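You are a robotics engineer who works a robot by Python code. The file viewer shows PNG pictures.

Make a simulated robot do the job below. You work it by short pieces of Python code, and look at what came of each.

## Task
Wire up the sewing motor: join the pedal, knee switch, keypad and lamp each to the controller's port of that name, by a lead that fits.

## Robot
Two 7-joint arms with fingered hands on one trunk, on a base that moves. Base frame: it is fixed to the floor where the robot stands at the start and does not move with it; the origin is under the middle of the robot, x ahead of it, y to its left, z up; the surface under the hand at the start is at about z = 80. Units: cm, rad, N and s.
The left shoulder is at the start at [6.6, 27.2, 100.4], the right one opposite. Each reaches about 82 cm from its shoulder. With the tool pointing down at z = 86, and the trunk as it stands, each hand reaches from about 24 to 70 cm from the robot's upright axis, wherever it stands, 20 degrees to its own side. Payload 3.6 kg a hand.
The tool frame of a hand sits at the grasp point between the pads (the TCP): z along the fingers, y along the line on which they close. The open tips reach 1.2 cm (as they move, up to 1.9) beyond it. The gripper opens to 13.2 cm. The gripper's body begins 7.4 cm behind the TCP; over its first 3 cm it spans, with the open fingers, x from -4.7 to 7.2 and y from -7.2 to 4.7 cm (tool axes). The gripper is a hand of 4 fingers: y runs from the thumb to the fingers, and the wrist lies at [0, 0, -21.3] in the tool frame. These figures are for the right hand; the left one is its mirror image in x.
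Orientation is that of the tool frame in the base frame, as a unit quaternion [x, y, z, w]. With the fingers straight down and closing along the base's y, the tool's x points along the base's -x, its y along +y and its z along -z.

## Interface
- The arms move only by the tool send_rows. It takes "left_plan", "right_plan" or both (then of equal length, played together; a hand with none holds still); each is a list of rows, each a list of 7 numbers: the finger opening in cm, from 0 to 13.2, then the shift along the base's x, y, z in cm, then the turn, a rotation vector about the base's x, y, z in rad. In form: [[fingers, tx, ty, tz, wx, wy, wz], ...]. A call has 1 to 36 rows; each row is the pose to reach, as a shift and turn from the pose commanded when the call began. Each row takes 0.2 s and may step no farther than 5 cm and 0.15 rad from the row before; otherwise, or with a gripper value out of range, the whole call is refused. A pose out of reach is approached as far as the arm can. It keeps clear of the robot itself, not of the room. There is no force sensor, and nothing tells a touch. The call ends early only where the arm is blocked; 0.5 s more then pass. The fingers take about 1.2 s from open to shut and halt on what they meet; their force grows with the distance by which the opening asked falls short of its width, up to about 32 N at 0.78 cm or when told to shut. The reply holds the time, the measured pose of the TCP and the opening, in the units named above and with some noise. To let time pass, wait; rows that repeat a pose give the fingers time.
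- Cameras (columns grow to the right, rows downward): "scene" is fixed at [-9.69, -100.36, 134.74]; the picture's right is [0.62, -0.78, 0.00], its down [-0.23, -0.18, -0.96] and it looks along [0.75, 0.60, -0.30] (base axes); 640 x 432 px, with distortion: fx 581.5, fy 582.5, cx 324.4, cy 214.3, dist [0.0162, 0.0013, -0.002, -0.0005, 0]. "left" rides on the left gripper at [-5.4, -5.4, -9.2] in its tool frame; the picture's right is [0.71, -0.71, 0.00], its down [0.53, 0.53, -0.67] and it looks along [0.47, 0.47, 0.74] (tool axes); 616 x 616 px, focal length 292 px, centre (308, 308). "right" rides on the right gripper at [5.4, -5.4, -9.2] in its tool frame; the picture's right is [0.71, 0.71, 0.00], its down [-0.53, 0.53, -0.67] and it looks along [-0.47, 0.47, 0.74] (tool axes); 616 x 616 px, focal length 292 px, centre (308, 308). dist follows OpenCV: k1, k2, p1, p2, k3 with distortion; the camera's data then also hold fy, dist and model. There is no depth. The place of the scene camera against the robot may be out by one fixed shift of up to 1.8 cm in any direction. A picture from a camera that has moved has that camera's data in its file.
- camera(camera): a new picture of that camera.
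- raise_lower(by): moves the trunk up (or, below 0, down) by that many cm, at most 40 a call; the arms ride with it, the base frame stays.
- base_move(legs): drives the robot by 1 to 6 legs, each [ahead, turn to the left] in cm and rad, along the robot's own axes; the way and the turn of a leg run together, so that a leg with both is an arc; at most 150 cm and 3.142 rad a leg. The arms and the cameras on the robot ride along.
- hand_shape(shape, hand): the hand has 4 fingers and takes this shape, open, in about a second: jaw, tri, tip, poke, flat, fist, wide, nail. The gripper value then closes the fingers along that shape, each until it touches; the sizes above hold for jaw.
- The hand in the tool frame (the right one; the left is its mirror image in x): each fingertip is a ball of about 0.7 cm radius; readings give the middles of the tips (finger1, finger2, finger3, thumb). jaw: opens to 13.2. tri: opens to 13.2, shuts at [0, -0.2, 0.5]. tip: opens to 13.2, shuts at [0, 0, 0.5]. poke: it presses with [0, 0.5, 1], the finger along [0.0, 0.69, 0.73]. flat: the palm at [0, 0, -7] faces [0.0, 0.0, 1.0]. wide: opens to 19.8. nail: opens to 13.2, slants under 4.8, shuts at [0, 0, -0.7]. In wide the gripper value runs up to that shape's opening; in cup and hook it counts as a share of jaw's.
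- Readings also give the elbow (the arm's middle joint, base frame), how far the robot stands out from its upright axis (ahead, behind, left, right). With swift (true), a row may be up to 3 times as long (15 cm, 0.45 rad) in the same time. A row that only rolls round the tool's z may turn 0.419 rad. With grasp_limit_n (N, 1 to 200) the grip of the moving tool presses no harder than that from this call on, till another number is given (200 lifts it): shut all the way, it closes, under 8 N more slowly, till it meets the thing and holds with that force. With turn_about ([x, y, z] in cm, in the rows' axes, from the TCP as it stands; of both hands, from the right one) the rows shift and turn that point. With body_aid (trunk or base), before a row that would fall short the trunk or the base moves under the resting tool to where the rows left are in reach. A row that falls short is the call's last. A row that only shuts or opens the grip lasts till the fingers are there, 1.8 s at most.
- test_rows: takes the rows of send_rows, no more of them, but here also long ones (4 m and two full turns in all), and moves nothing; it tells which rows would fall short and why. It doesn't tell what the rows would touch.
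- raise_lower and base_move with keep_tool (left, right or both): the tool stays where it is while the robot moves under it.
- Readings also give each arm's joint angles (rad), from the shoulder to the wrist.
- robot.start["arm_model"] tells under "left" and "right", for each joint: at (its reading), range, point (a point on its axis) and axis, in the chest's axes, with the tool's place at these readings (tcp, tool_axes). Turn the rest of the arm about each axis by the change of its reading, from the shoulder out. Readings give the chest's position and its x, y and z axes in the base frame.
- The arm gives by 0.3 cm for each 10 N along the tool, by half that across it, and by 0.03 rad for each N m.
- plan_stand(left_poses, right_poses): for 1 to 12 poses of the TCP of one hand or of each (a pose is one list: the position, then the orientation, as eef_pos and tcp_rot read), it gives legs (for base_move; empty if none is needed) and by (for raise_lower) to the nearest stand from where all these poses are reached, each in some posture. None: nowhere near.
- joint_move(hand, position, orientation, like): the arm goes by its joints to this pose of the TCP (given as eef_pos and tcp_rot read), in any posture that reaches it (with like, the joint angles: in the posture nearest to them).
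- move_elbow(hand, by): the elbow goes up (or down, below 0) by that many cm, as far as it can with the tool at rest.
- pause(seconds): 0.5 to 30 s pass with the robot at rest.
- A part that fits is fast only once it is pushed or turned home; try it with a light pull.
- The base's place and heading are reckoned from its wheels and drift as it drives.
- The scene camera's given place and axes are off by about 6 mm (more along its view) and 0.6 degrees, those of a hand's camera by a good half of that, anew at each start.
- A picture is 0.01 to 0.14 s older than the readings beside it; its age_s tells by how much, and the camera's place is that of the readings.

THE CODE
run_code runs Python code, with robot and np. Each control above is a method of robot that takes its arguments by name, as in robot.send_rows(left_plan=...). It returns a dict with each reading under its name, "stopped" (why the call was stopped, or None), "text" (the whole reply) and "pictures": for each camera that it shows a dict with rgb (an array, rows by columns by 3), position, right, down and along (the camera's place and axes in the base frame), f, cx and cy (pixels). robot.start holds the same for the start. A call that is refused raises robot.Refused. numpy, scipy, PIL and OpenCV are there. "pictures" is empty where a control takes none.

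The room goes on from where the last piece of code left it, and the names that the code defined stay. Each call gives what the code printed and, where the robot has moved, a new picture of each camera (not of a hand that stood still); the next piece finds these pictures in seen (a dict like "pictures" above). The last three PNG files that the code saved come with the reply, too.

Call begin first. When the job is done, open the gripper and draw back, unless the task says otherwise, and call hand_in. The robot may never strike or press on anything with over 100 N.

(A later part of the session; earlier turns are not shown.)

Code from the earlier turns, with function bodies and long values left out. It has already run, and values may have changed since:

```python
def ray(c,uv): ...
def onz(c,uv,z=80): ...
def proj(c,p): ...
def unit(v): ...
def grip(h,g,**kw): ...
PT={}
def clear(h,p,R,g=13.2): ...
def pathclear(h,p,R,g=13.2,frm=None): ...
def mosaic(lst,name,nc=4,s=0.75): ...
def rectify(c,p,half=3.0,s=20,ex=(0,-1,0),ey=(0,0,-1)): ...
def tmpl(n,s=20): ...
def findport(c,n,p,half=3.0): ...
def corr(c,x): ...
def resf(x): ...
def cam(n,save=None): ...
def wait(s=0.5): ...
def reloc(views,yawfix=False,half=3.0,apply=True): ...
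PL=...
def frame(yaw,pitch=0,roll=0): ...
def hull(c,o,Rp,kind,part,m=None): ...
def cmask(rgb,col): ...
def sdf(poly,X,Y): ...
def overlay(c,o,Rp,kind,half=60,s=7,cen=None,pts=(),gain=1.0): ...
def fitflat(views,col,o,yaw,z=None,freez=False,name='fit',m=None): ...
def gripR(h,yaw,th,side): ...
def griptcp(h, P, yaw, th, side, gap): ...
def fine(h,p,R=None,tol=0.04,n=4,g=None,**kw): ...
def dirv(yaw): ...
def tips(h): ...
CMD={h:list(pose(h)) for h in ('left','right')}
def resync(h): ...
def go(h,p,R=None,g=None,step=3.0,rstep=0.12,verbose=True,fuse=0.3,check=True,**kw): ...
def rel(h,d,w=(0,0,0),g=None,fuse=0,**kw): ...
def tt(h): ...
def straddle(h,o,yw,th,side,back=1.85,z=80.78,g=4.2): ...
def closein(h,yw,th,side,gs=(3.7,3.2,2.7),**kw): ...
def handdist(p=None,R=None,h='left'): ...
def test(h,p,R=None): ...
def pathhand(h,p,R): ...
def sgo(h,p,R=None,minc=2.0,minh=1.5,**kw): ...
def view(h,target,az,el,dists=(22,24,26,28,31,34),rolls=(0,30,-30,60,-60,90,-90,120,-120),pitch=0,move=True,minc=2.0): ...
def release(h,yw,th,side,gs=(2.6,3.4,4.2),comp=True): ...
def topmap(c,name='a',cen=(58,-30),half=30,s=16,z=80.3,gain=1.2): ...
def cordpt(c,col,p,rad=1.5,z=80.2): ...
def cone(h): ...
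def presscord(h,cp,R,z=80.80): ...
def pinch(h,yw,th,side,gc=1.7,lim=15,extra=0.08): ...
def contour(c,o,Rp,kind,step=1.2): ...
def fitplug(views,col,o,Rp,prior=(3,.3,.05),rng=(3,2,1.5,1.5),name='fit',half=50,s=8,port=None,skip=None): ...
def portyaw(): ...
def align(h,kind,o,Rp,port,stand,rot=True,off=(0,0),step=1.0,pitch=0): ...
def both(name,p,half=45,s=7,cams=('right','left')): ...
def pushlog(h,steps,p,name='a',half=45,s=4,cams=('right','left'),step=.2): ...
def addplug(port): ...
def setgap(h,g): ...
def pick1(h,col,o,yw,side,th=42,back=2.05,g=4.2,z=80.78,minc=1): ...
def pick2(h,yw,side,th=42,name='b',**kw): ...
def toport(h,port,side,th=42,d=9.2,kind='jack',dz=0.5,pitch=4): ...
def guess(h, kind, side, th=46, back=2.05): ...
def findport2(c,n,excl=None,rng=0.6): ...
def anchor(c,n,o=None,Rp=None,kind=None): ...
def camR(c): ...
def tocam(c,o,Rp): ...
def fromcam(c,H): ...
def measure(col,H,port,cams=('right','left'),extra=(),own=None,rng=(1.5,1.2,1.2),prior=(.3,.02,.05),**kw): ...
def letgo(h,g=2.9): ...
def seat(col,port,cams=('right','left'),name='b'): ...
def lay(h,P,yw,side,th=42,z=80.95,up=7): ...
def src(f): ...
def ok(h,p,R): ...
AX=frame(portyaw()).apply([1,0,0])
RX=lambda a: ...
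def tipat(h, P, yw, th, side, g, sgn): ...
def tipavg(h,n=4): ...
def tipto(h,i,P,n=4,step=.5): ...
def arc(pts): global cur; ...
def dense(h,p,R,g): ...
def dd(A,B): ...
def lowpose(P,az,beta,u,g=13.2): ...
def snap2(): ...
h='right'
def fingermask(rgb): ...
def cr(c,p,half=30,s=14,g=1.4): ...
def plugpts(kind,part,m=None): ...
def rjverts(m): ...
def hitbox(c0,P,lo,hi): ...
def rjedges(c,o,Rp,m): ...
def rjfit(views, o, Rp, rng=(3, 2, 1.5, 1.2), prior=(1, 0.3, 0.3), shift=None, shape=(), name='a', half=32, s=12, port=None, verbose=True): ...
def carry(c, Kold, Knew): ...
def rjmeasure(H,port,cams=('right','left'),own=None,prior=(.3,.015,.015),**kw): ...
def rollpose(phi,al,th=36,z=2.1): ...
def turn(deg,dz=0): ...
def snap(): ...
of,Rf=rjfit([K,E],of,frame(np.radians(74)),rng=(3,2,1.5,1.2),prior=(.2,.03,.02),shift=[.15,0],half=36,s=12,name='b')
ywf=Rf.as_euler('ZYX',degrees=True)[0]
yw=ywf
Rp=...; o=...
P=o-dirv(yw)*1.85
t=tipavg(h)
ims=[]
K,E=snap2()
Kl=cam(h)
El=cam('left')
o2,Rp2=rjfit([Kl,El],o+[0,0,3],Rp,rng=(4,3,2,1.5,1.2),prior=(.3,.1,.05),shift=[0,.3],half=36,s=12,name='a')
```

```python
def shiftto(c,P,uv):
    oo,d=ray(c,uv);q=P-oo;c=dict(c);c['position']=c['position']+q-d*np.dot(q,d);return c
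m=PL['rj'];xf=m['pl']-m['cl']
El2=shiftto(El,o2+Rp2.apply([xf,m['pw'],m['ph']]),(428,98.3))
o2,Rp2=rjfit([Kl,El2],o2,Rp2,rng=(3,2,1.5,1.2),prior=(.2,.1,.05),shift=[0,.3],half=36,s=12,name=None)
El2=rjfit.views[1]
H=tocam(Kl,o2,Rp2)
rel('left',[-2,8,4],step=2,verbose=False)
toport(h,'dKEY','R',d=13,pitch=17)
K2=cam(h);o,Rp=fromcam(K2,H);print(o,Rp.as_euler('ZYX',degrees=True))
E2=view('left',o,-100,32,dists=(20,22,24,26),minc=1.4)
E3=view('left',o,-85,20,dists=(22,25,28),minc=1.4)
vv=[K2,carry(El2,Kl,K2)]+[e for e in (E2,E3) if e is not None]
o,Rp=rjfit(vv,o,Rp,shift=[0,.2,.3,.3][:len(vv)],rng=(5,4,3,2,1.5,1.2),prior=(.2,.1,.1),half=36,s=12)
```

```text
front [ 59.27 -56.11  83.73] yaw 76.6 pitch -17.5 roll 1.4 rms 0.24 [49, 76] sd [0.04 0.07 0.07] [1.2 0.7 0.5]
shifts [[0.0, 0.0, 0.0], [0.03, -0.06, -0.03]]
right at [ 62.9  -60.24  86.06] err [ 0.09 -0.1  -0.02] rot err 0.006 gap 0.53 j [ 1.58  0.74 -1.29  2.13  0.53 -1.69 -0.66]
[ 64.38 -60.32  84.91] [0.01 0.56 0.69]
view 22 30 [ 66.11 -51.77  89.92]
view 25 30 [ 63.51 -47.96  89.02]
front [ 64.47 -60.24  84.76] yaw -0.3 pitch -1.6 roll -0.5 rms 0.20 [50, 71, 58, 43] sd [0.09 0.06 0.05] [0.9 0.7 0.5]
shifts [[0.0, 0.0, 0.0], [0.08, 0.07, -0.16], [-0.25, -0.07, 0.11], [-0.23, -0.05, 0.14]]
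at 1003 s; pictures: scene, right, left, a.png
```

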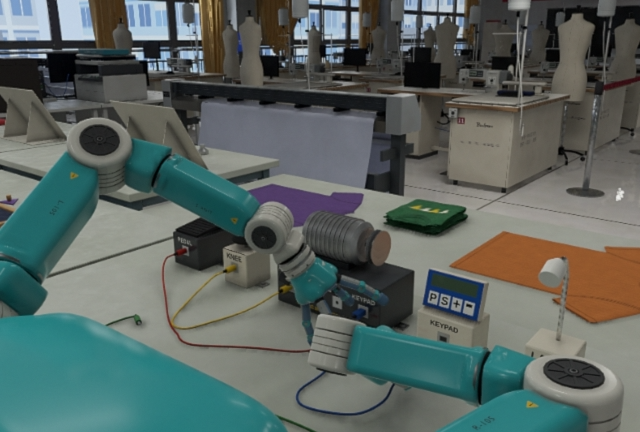

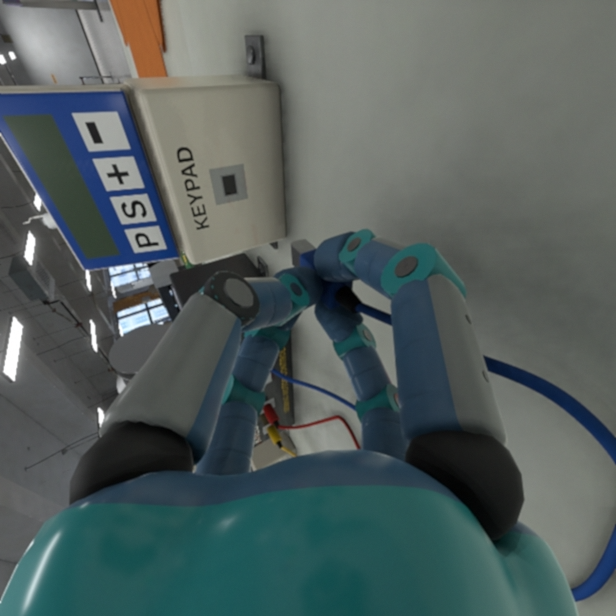

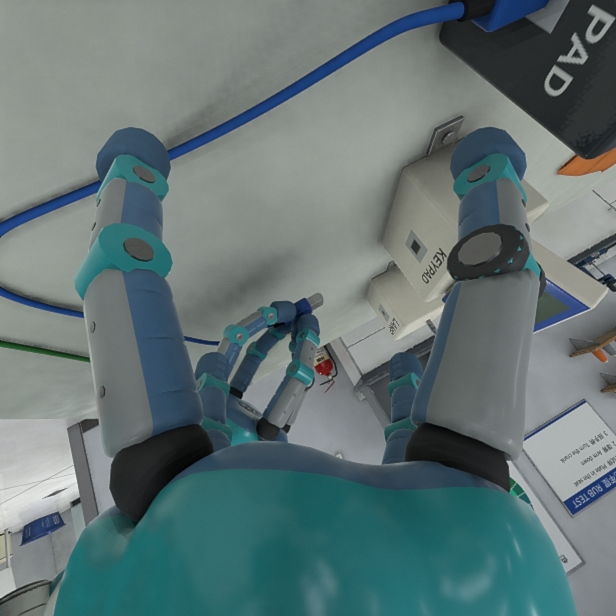

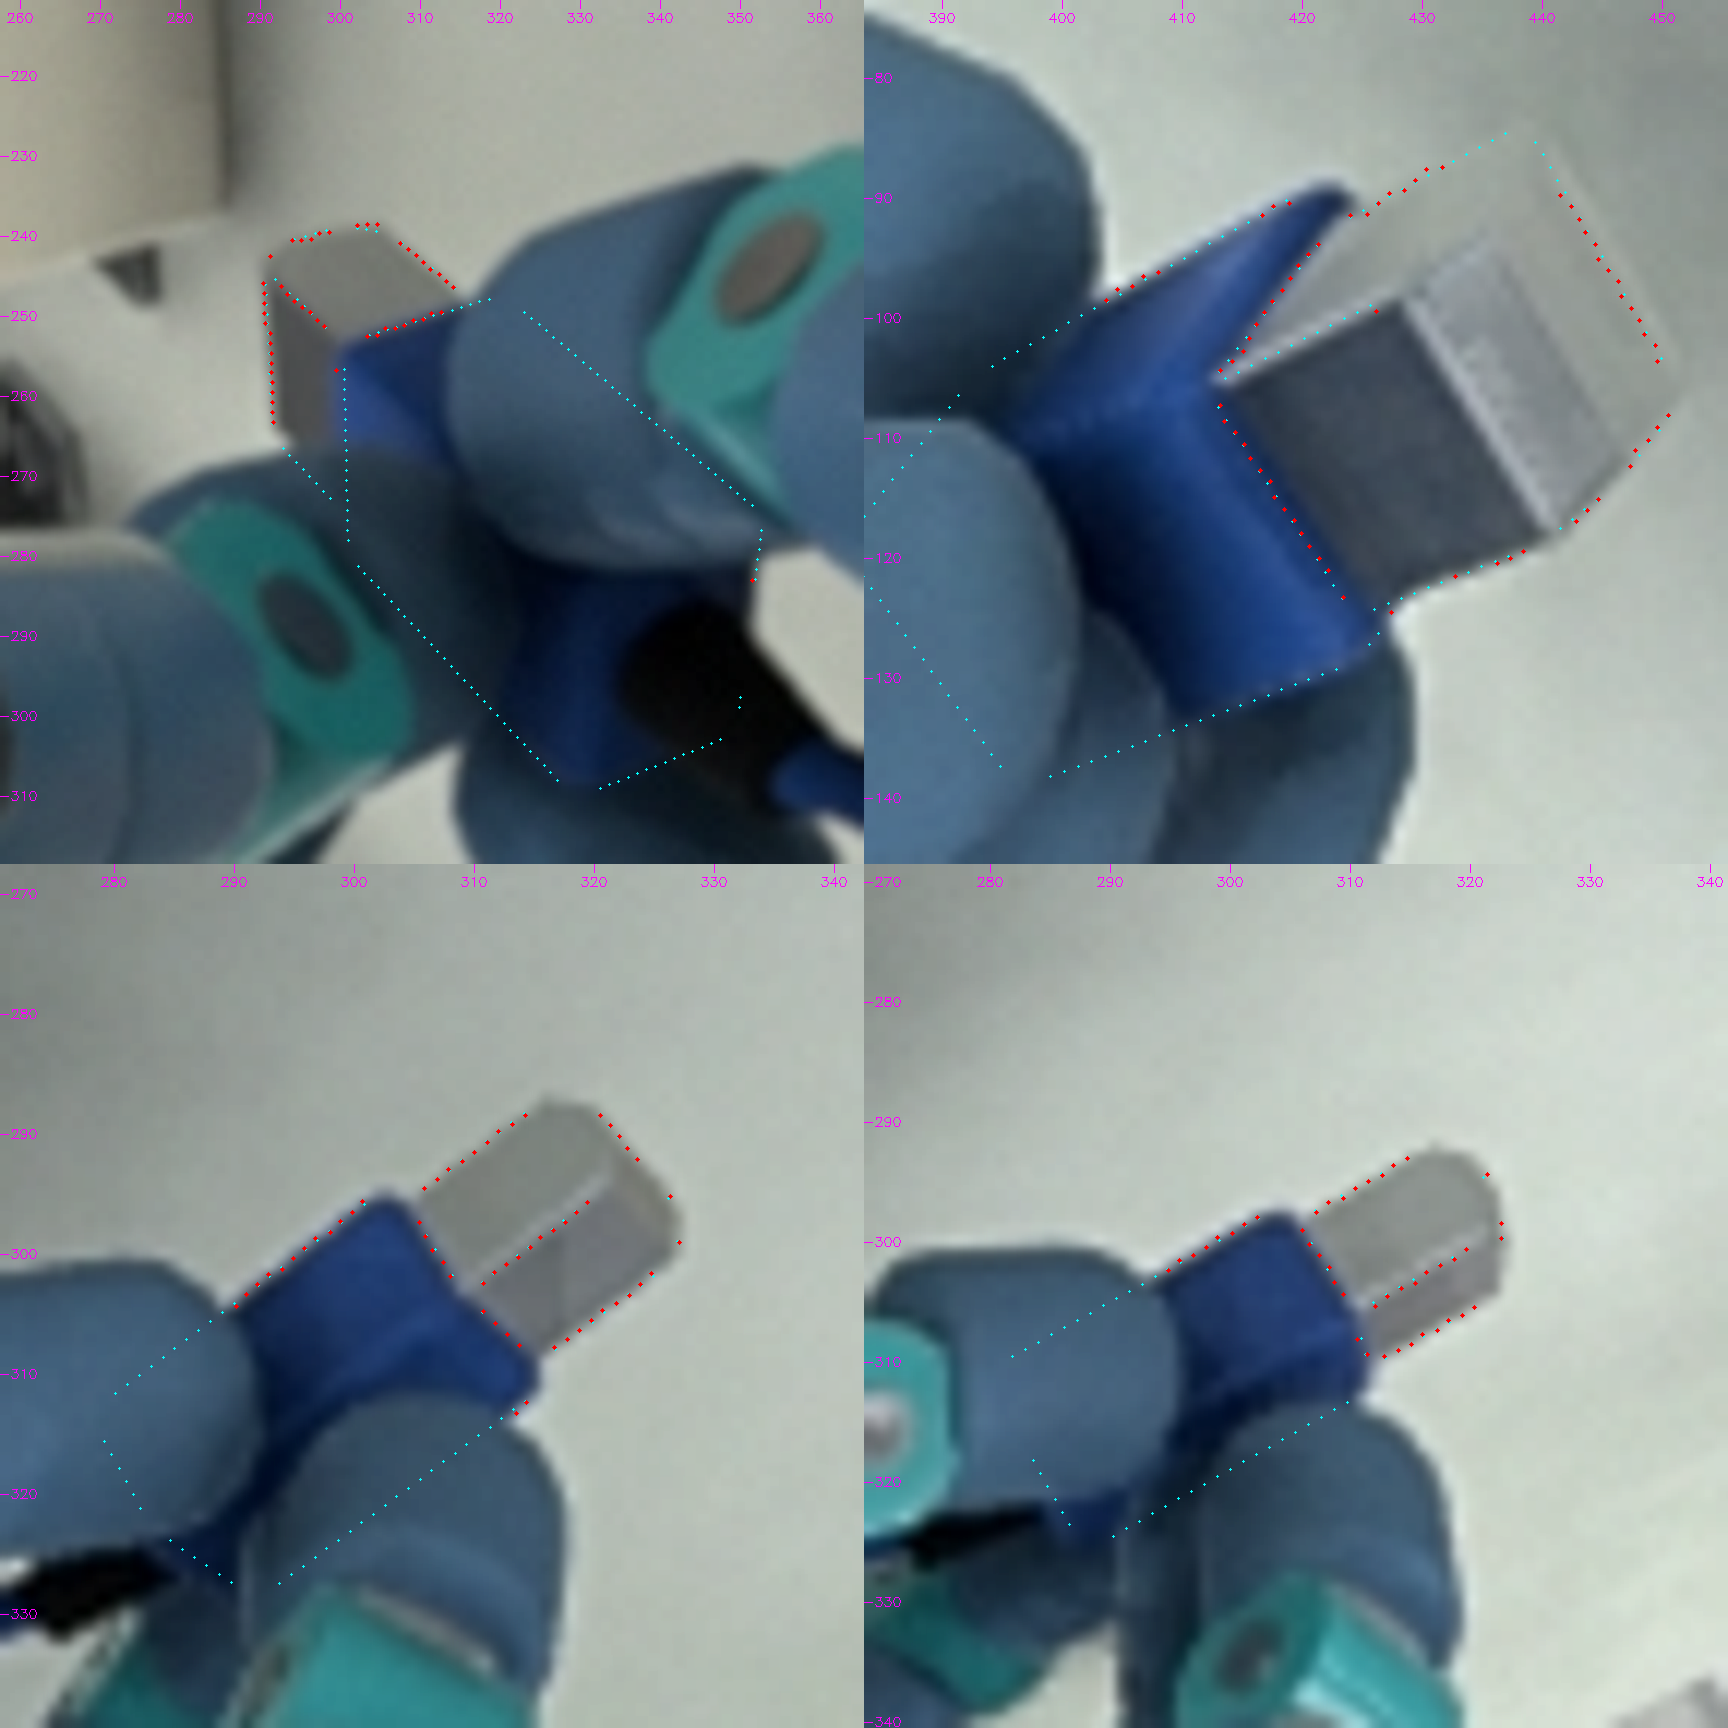

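```python
a,b=onz(K2,(281,84),80.05),onz(K2,(286.2,232),80.05);print(a,b,np.degrees(np.arctan2(-(b-a)[0],(b-a)[1])))
K2=cam(h);o,Rp=fromcam(K2,tocam(vv[0],o,Rp))
o,Rp=rjfit([K2,cam('left'),E2],o,Rp,shift=[0,.3,.3],rng=(4,3,2,1.5,1.2),prior=(.1,.05,.02),name=None)
H=tocam(K2,o,Rp)
Ka=anchor(K2,'dKEY');o,Rp=fromcam(Ka,H)
E1=view('left',PT['dKEY']-AX*2.5,-62,20,dists=(24,26,28,31),minc=1.5)
o,Rp=align(h,'rj',o,Rp,'dKEY',4)
o,Rp=align(h,'rj',o,Rp,'dKEY',0.9)
o,Rp,vs=rjmeasure(H,'dKEY',half=36,s=12,prior=(.3,.03,.015))
```

```text
[ 75.65 -65.83  80.05] [ 75.97 -55.54  80.05] -1.7944941804960153
front [ 64.49 -60.22  84.74] yaw -0.2 pitch -1.9 roll -0.8 rms 0.21 [53, 43, 58] sd [0.06 0.04 0.04] [0.7 0.8 0.7]
shifts [[0.0, 0.0, 0.0], [-0.21, -0.05, 0.12], [-0.23, -0.07, 0.08]]
anchor right 0.99 [-0.03  0.11  0.04]; view 28 0 [ 66.06 -46.78  89.53]
right at [ 68.74 -60.3   85.76] err [-0.   -0.03  0.07] rot err 0.008 gap 0.54 j [ 1.58  0.74 -1.32  1.94  0.49 -1.51 -0.72]
right at [ 71.94 -60.2   85.65] err [ 0.1   0.1  -0.04] rot err 0.005 gap 0.54 j [ 1.59  0.72 -1.32  1.81  0.49 -1.42 -0.78]
anchor right 0.97 [-0.08  0.12 -0.  ]; anchor left 0.96 [ 0.08  0.06 -0.01]; 
own camera alone: tip [-0.93 -0.06  0.03] [-0.34 -0.09 -0.1 ]
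front [ 73.33 -60.39  84.58] yaw -0.1 pitch -0.2 roll -0.2 rms 0.25 [29, 4] sd [0.12 0.08 0.06] [0.6 0.9 0.9]
port frame: tip [-1.08 -0.15  0.13] front [-2.39 -0.16  0.14]
at 1008 s; pictures: scene, right, left, a.png
```

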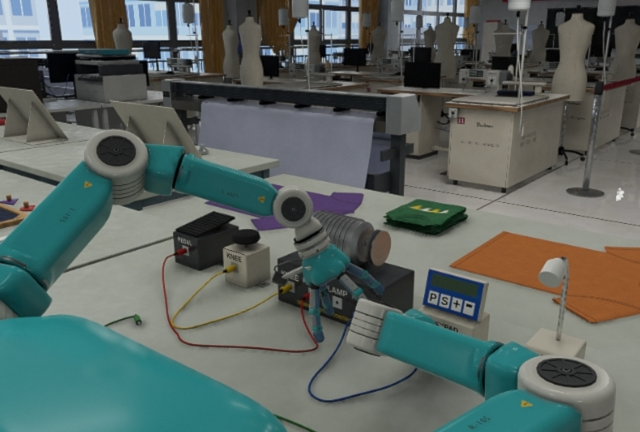

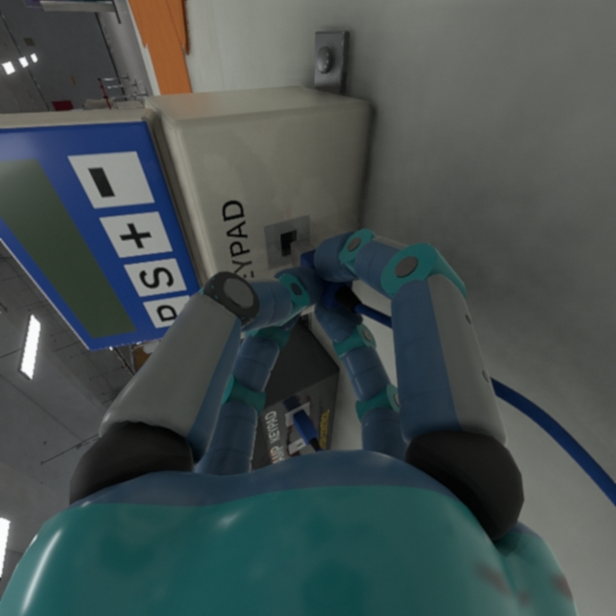

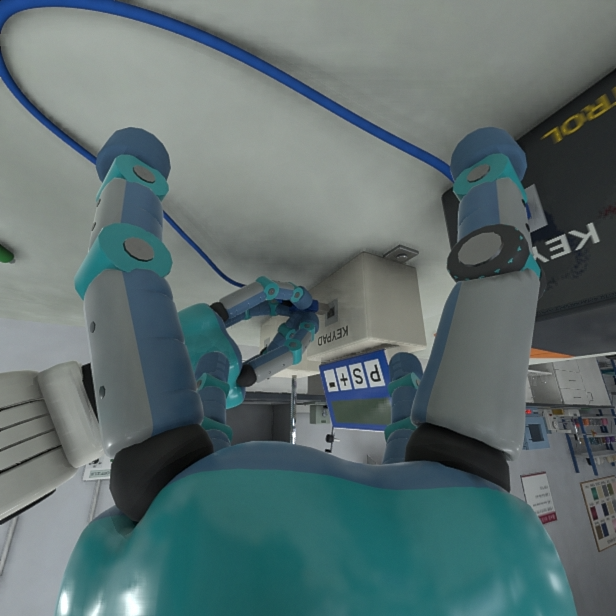

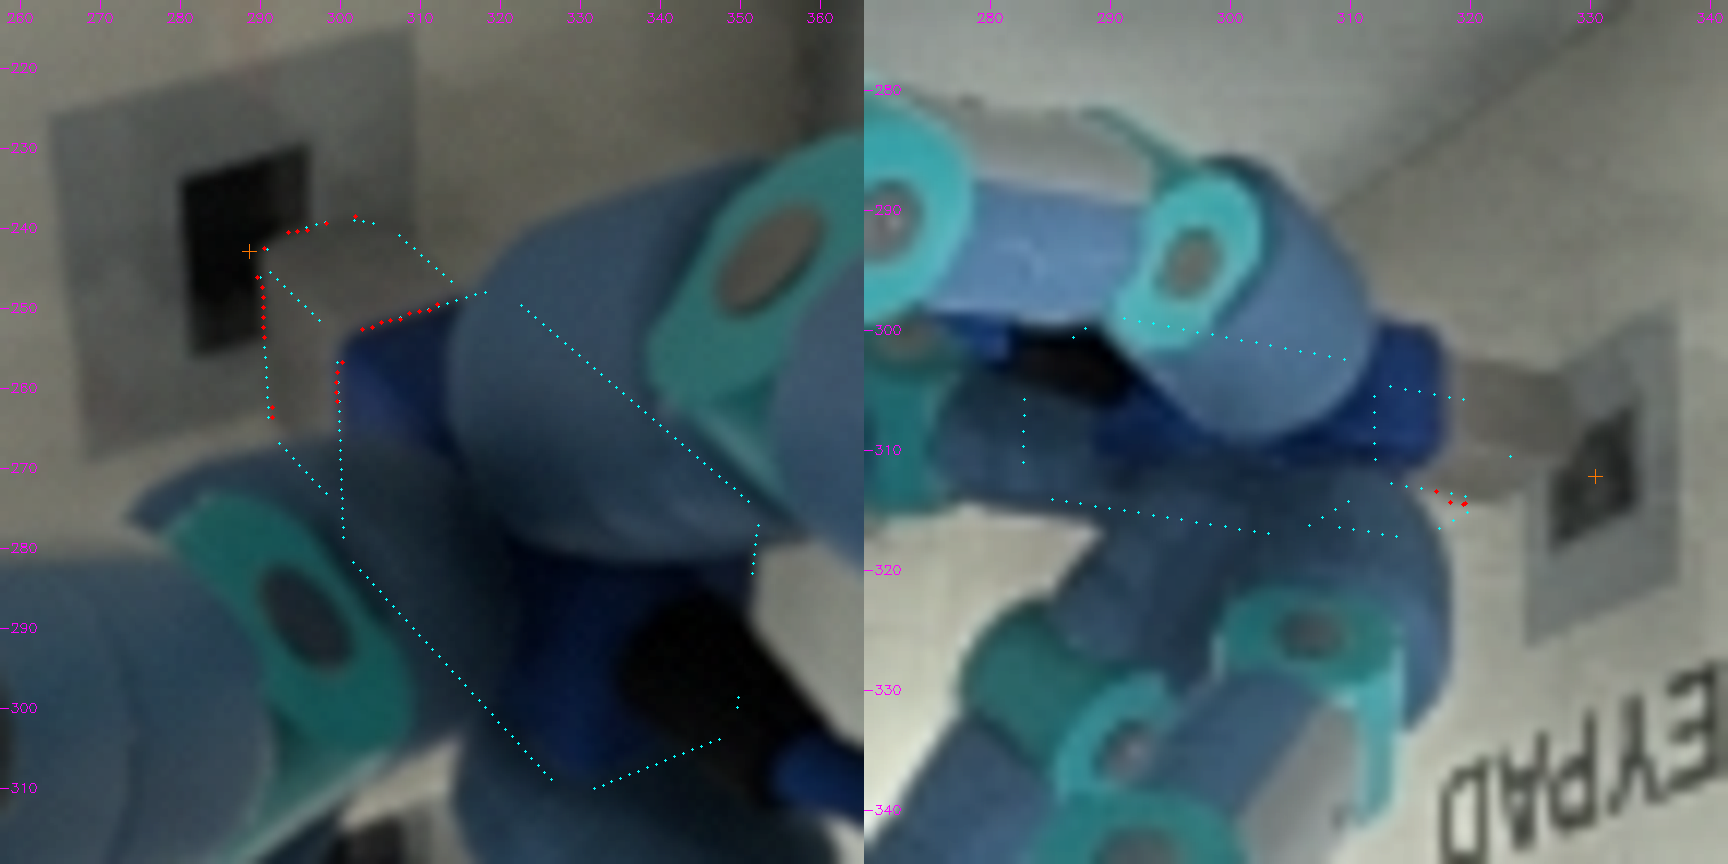

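```python
o_,Rp_=fromcam(vs[0],H);d=unit(o_-vs[0]['position'])
best=min(np.arange(-1,1,.02),key=lambda t:np.linalg.norm(proj(vs[1],o_+d*t+Rp_.apply([0,.7,-.5]))-[317.3,299.7]));print(best)
o,Rp=rjfit(vs,o_+d*best,Rp_,port='dKEY',prior=(.3,.03,.015),rng=(2.5,2,1.5,1.2),half=36,s=12)
```

```text
0.3600000000000012
front [ 73.79 -60.07  84.34] yaw -0.3 pitch 0.3 roll -0.3 rms 0.29 [26, 23] sd [0.03 0.02 0.02] [0.7 0.8 0.9]
port frame: tip [-0.62  0.16 -0.1 ] front [-1.92  0.15 -0.1 ]
at 1008 s; pictures: a.png
```

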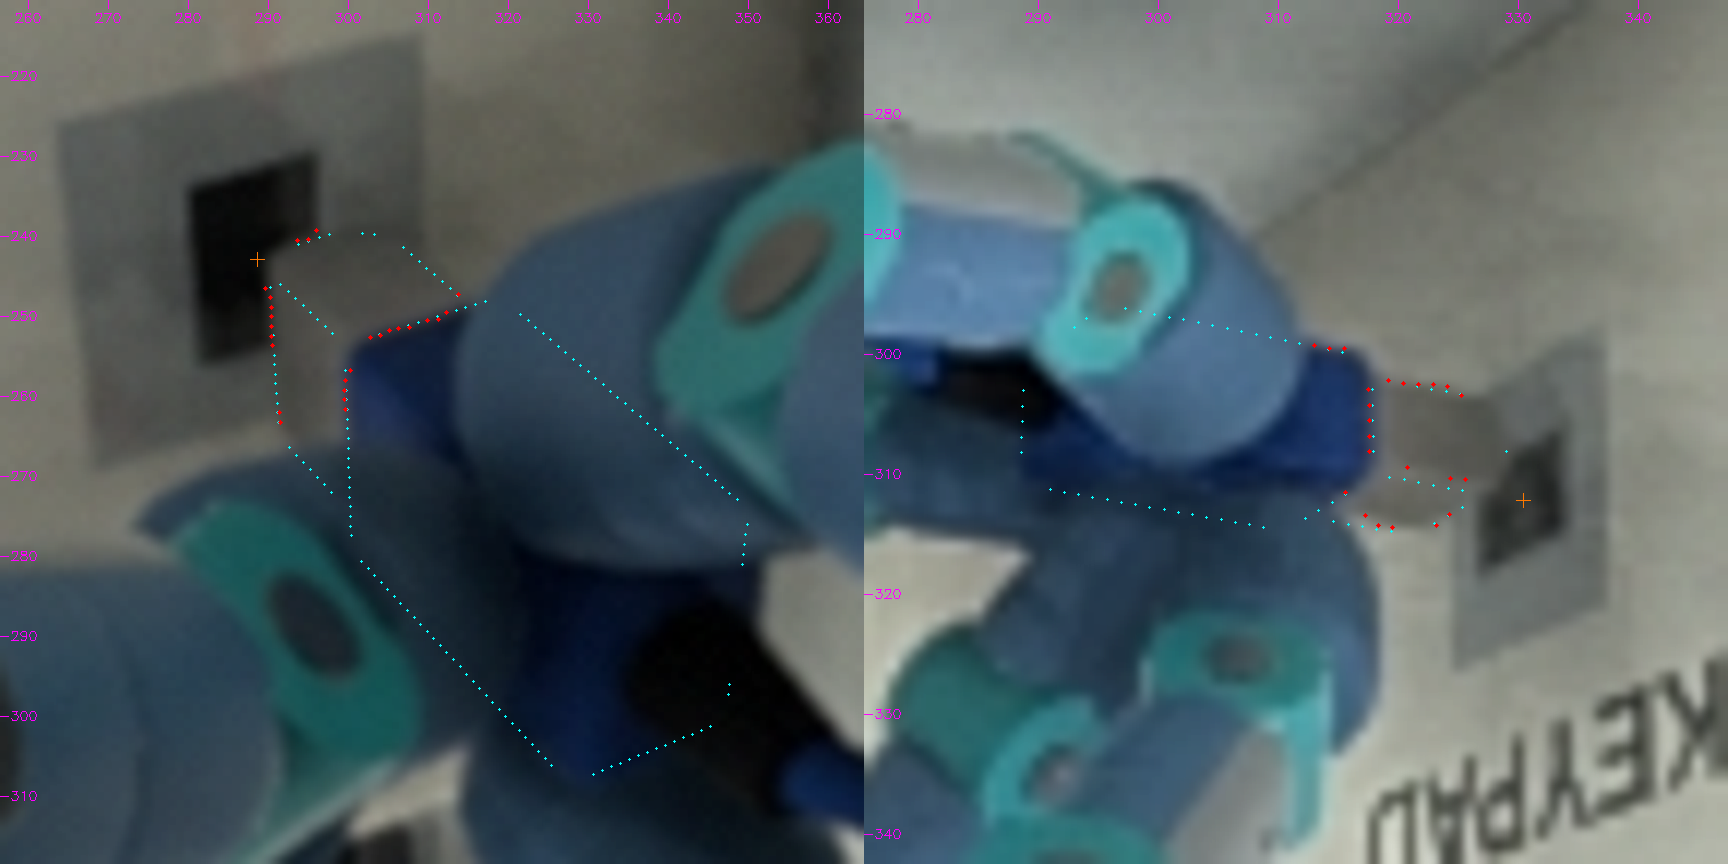

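```python
H=tocam(vs[0],o,Rp)
o,Rp=align(h,'rj',o,Rp,'dKEY',0.25,rot=False)
o,Rp,vs=rjmeasure(H,'dKEY',half=36,s=12,prior=(.3,.015,.015))
```

```text
right at [ 72.19 -60.42  85.67] err [-0.02  0.04 -0.11] rot err 0.007 gap 0.54 j [ 1.58  0.73 -1.32  1.81  0.49 -1.41 -0.78]
anchor right 0.97 [0.01 0.05 0.08]; anchor left 0.94 [0.06 0.04 0.  ]; 
own camera alone: tip [-0.43 -0.02 -0.07] [-0.26 -0.22 -0.32]
front [ 74.05 -60.21  84.33] yaw -0.4 pitch 0.6 roll -0.5 rms 0.34 [30, 22] sd [0.02 0.02 0.02] [0.7 0.8 0.6]
port frame: tip [-0.35  0.02 -0.1 ] front [-1.66  0.02 -0.11]
at 1009 s; pictures: scene, a.png
```

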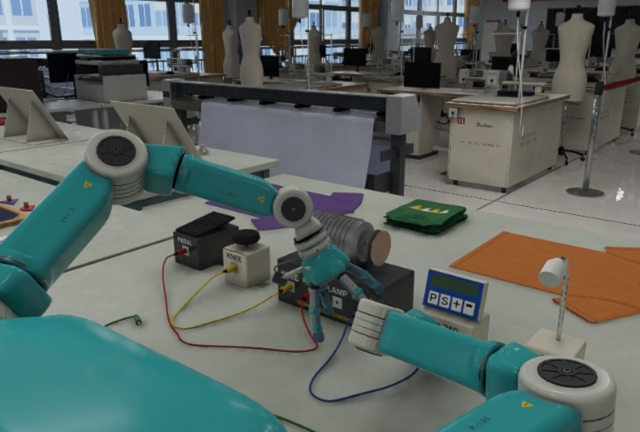

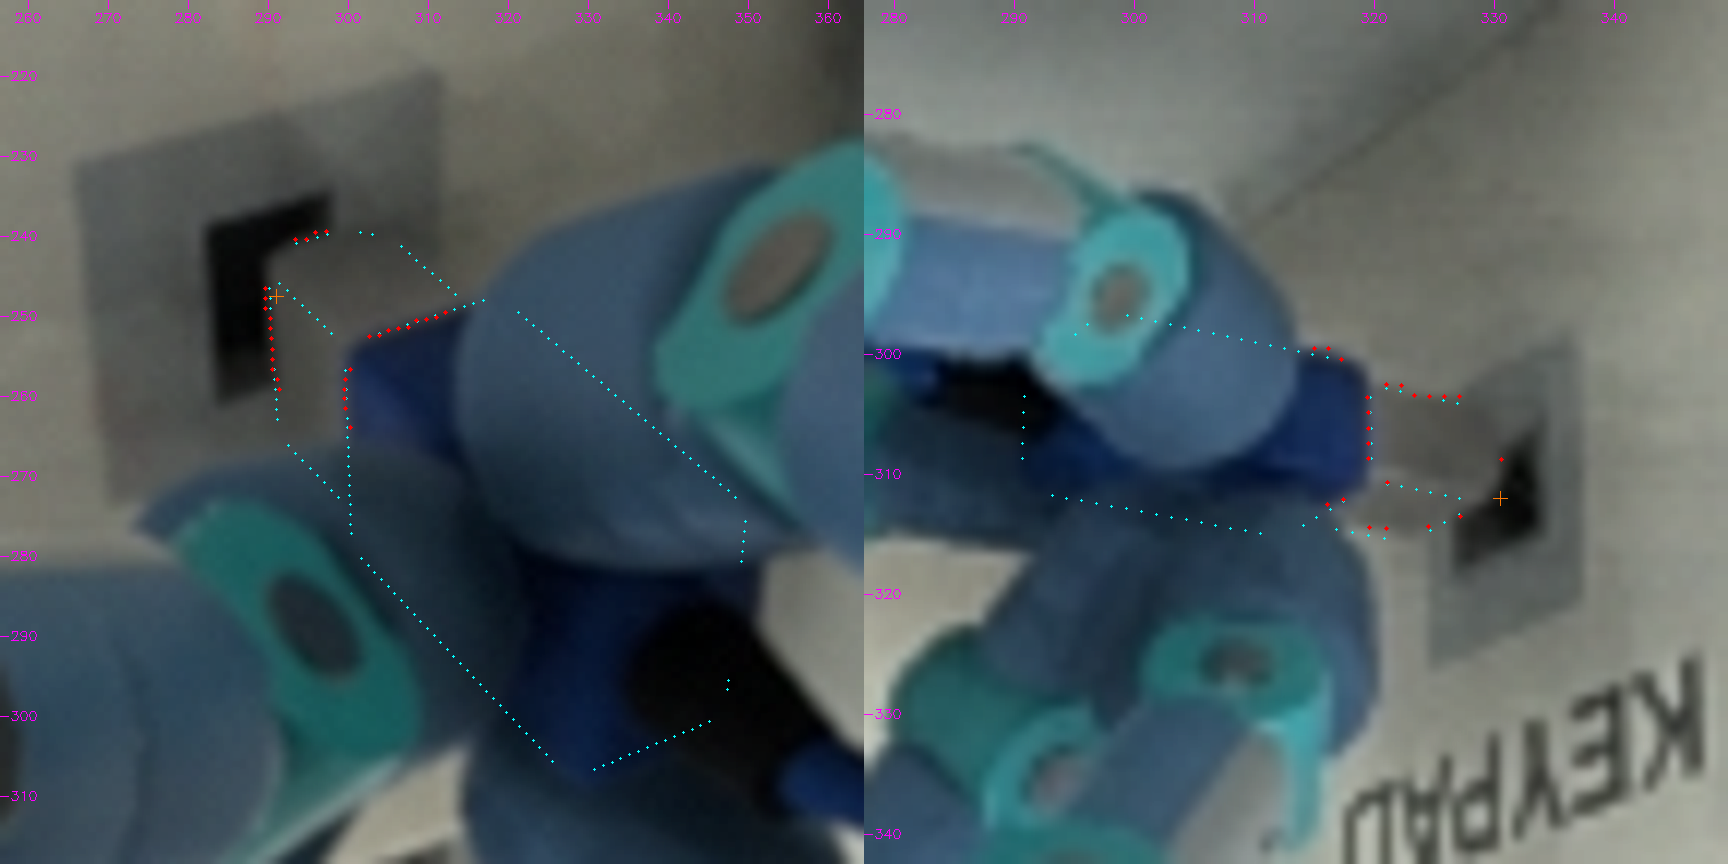

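```python
H=tocam(vs[0],o,Rp)
rel(h,AX*.2+[0,0,.14],step=.2,verbose=False);wait(.5)
o,Rp,vs=rjmeasure(H,'dKEY',half=36,s=12,prior=(.3,.015,.015),name='b')
pushlog(h,[.25,.25,.3],PT['dKEY']-AX*.7,half=36,s=6)
```

```text
anchor right 0.87 [-0.    0.02  0.02]; anchor left 0.88 [ 0.06  0.04 -0.01]; 
own camera alone: tip [ 0.05 -0.01  0.01] [-0.45 -0.67 -0.46]
front [ 74.36 -60.3   84.48] yaw -0.4 pitch 0.5 roll -0.5 rms 0.27 [32, 23] sd [0.03 0.03 0.02] [0.6 0.6 0.6]
port frame: tip [-0.05 -0.07  0.05] front [-1.35 -0.07  0.03]
d 0.25 err [ 0.08 -0.13 -0.01] rot [-0.62  0.21 -0.09] [ 1.59 -0.02  0.39  0.    1.53  0.42 -0.81  0.02  0.48  0.03  0.08  0.2 ]
d 0.25 err [-0.06  0.04 -0.06] rot [-0.62  0.21 -0.09] [ 1.59 -0.02  0.39  0.    1.53  0.42 -0.81  0.02  0.48  0.03  0.08  0.2 ]
d 0.3 err [-0.07  0.06 -0.01] rot [-0.39  0.11  0.04] [ 1.59 -0.02  0.39  0.    1.53  0.42 -0.81  0.02  0.48  0.03  0.08  0.2 ]
at 1015 s; pictures: scene, right, b.png, a.png
```

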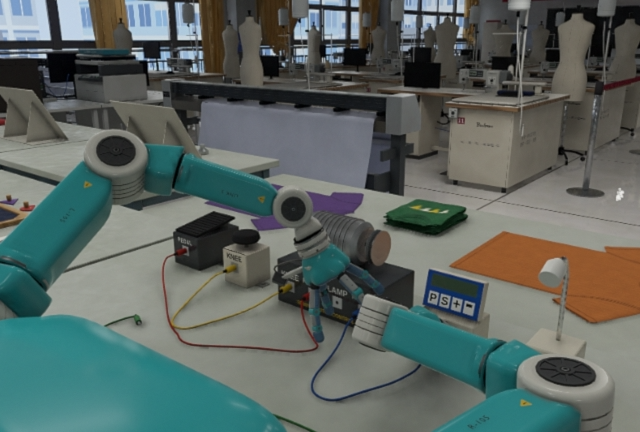

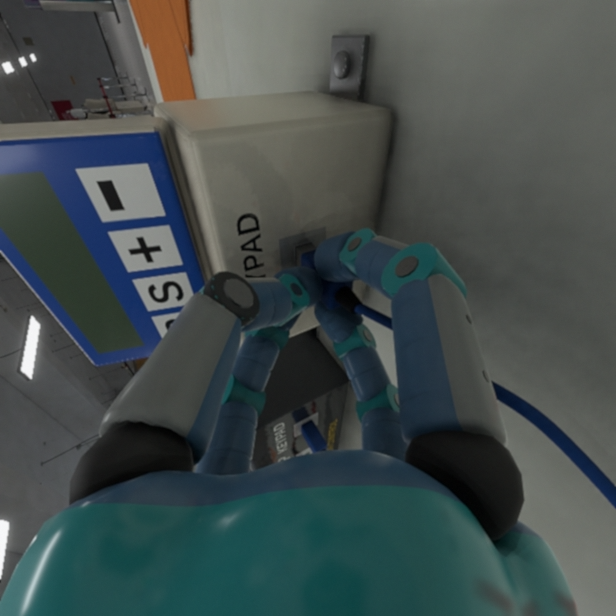

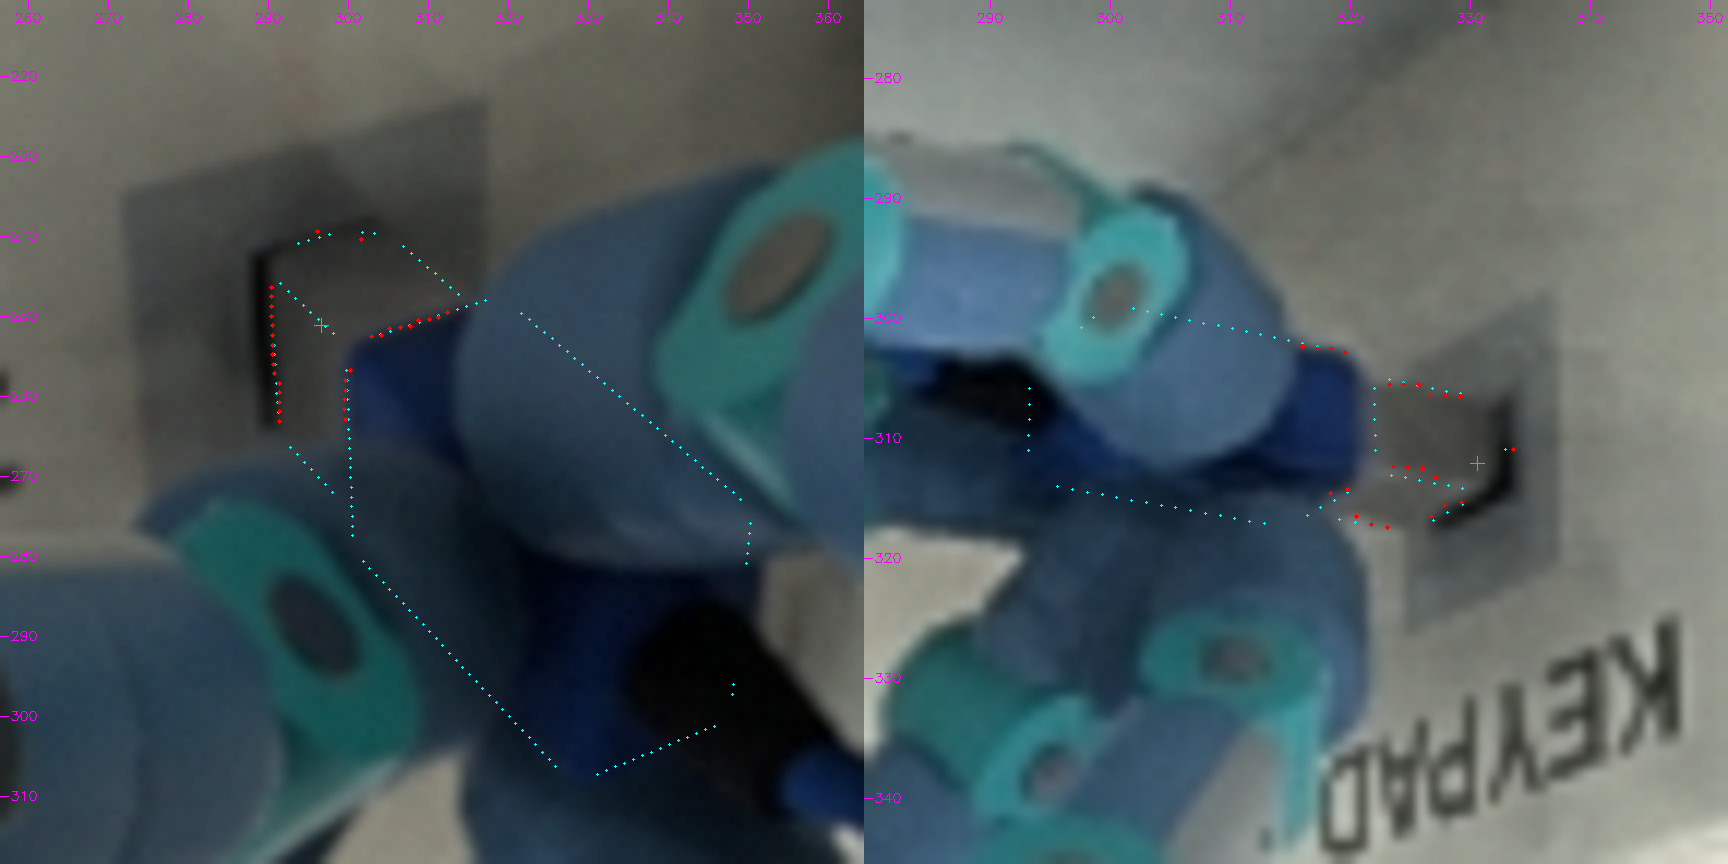

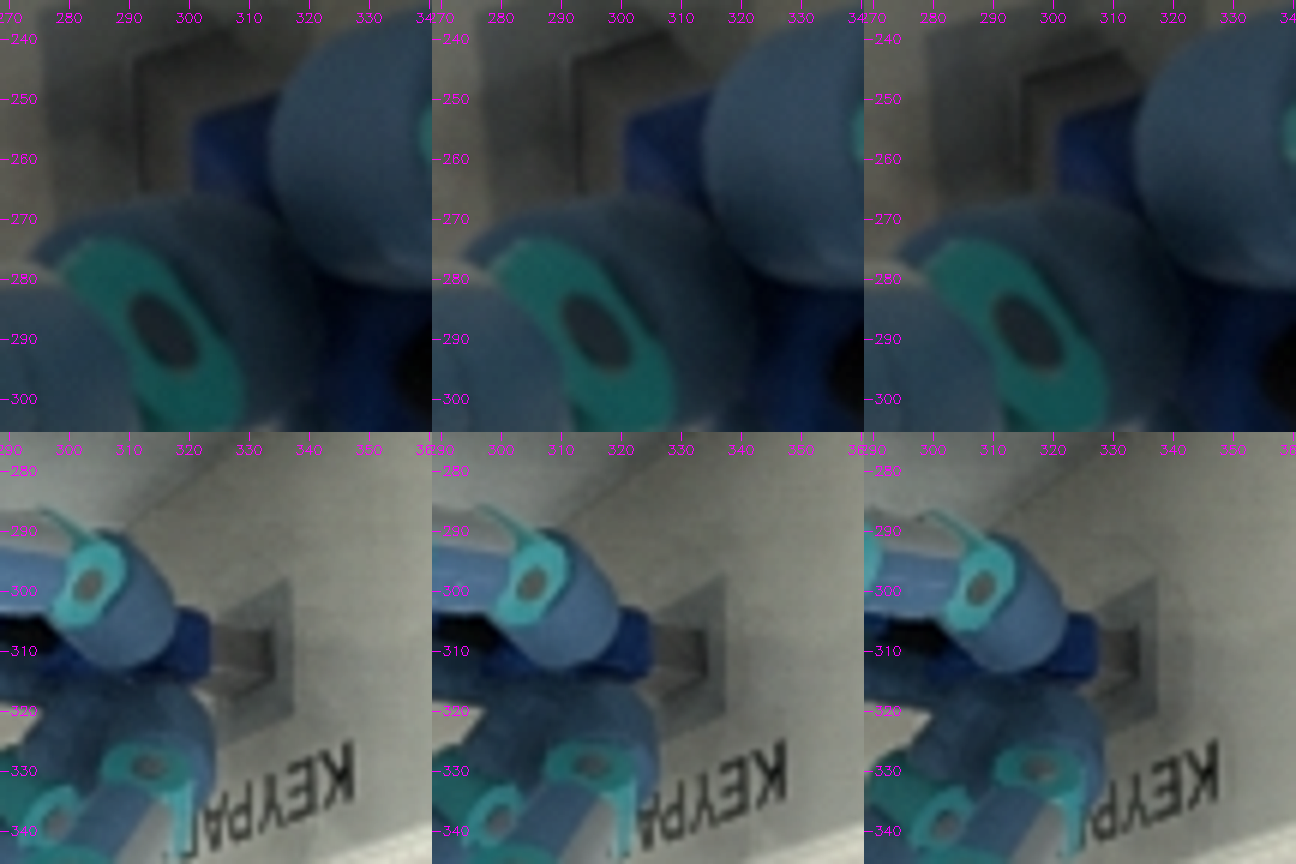

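```python
pushlog(h,[.3,.25,.25,.2],PT['dKEY']-AX*.7,half=36,s=6)
```

```text
d 0.3 err [-0.22  0.01  0.01] rot [-0.3   0.34  0.09] [ 1.59 -0.02  0.39  0.    1.53  0.42 -0.81  0.02  0.48  0.03  0.08  0.2 ]
d 0.25 err [-0.44  0.13 -0.01] rot [-0.39  0.37  0.25] [ 1.59 -0.02  0.39  0.    1.53  0.42 -0.81  0.02  0.48  0.03  0.08  0.2 ]
d 0.25 err [-0.4   0.32  0.07] rot [-0.64  0.72  0.02] [ 1.59 -0.02  0.39  0.    1.53  0.42 -0.81  0.02  0.48  0.03  0.08  0.2 ]
d 0.2 err [-0.57  0.16 -0.  ] rot [-0.58  0.83  0.27] [ 1.59 -0.02  0.39  0.    1.53  0.42 -0.81  0.02  0.48  0.03  0.08  0.2 ]
at 1020 s; pictures: scene, right, a.png
```

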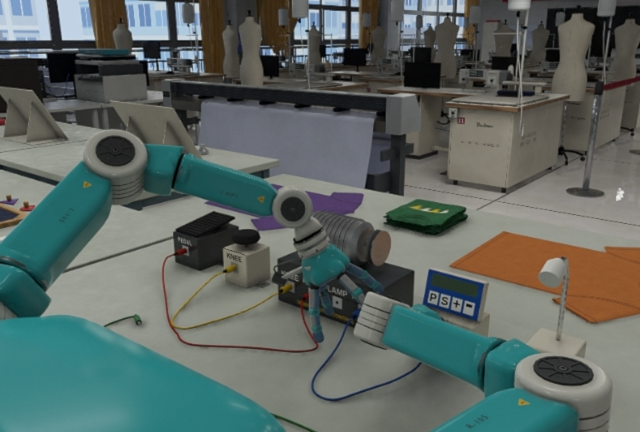

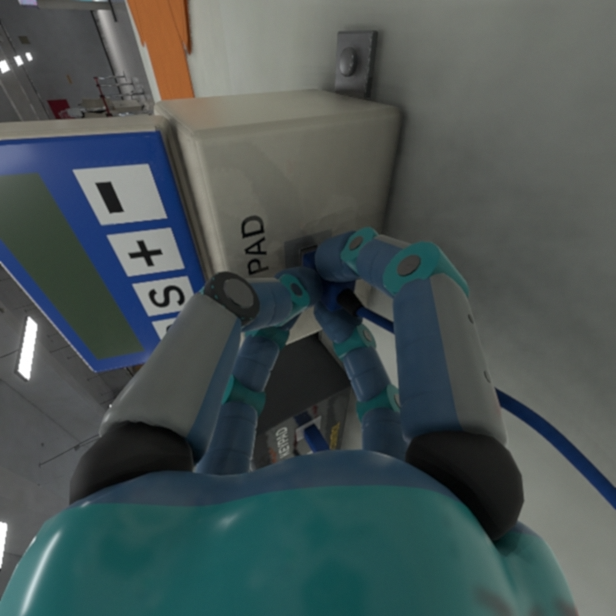

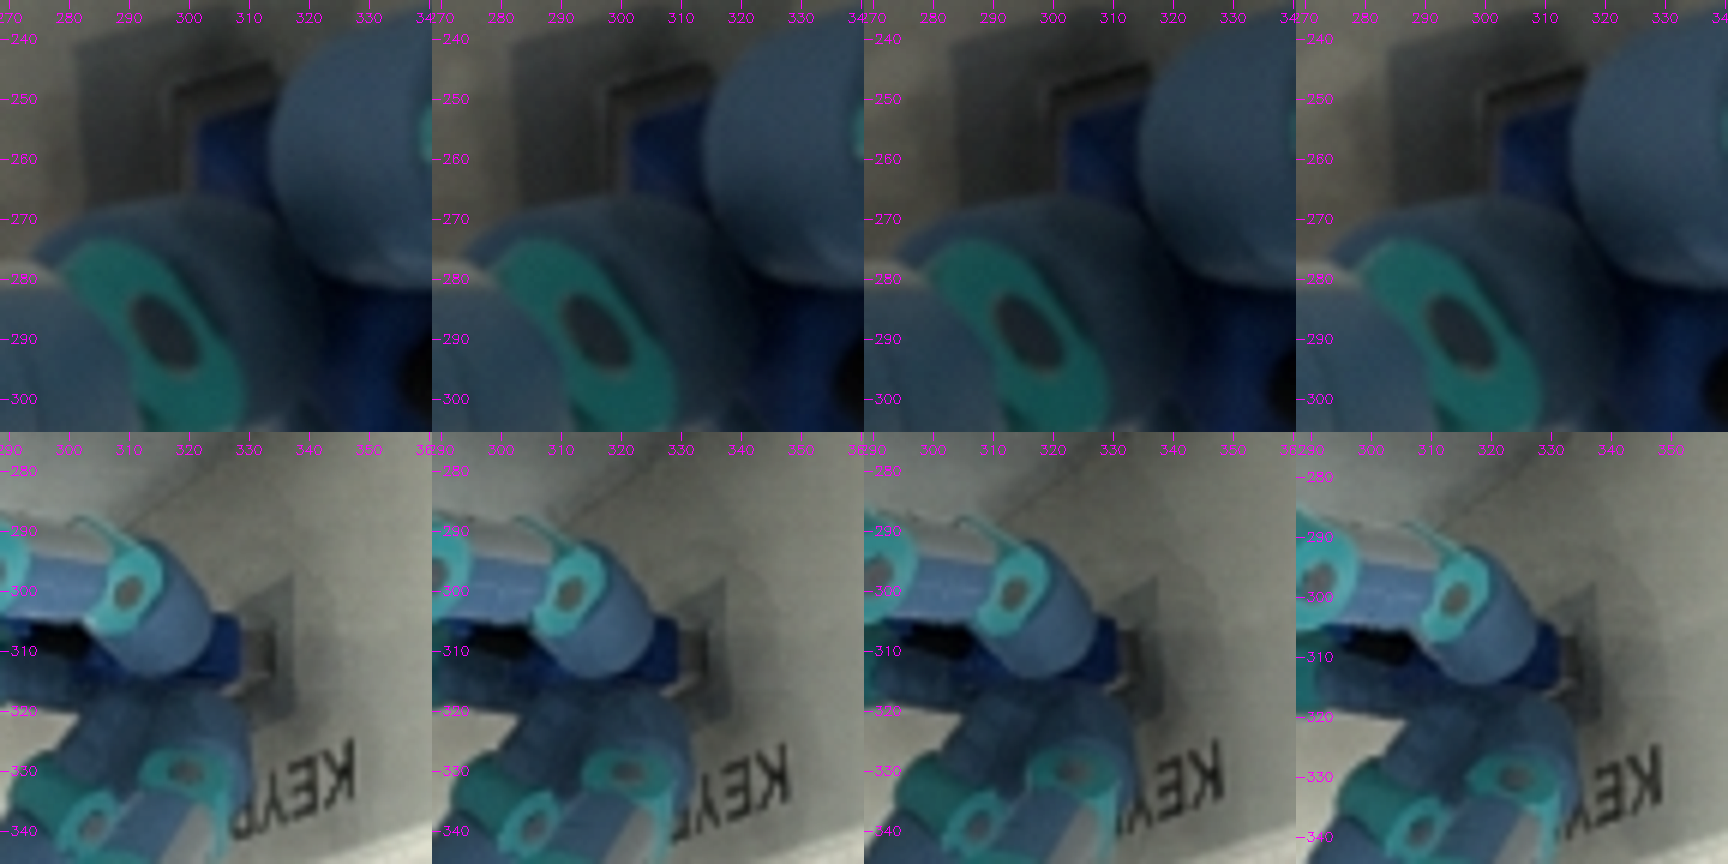

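```python
grip(h,0,grasp_limit_n=26);wait(1)
pushlog(h,[0,.15,.15],PT['dKEY']-AX*.7,half=36,s=7)
```

```text
right gap 0.63 tips [[1.59, -0.02, 0.39], [0.0, 1.53, 0.42], [-0.69, 0.0, 0.48], [-0.03, 0.18, 0.12]] None
d 0 err [-0.32  0.08 -0.05] rot [-0.42  0.63  0.15] [ 1.59 -0.02  0.39  0.    1.53  0.42 -0.69  0.    0.48 -0.03  0.18  0.12]
d 0.15 err [-0.22  0.15 -0.14] rot [-0.62  0.47  0.12] [ 1.59 -0.02  0.39  0.    1.53  0.42 -0.69  0.    0.48 -0.03  0.18  0.12]
d 0.15 err [-0.35  0.14 -0.14] rot [-0.58  0.83  0.27] [ 1.59 -0.02  0.39  0.    1.53  0.42 -0.69  0.    0.48 -0.03  0.18  0.12]
at 1025 s; pictures: scene, right, a.png
```

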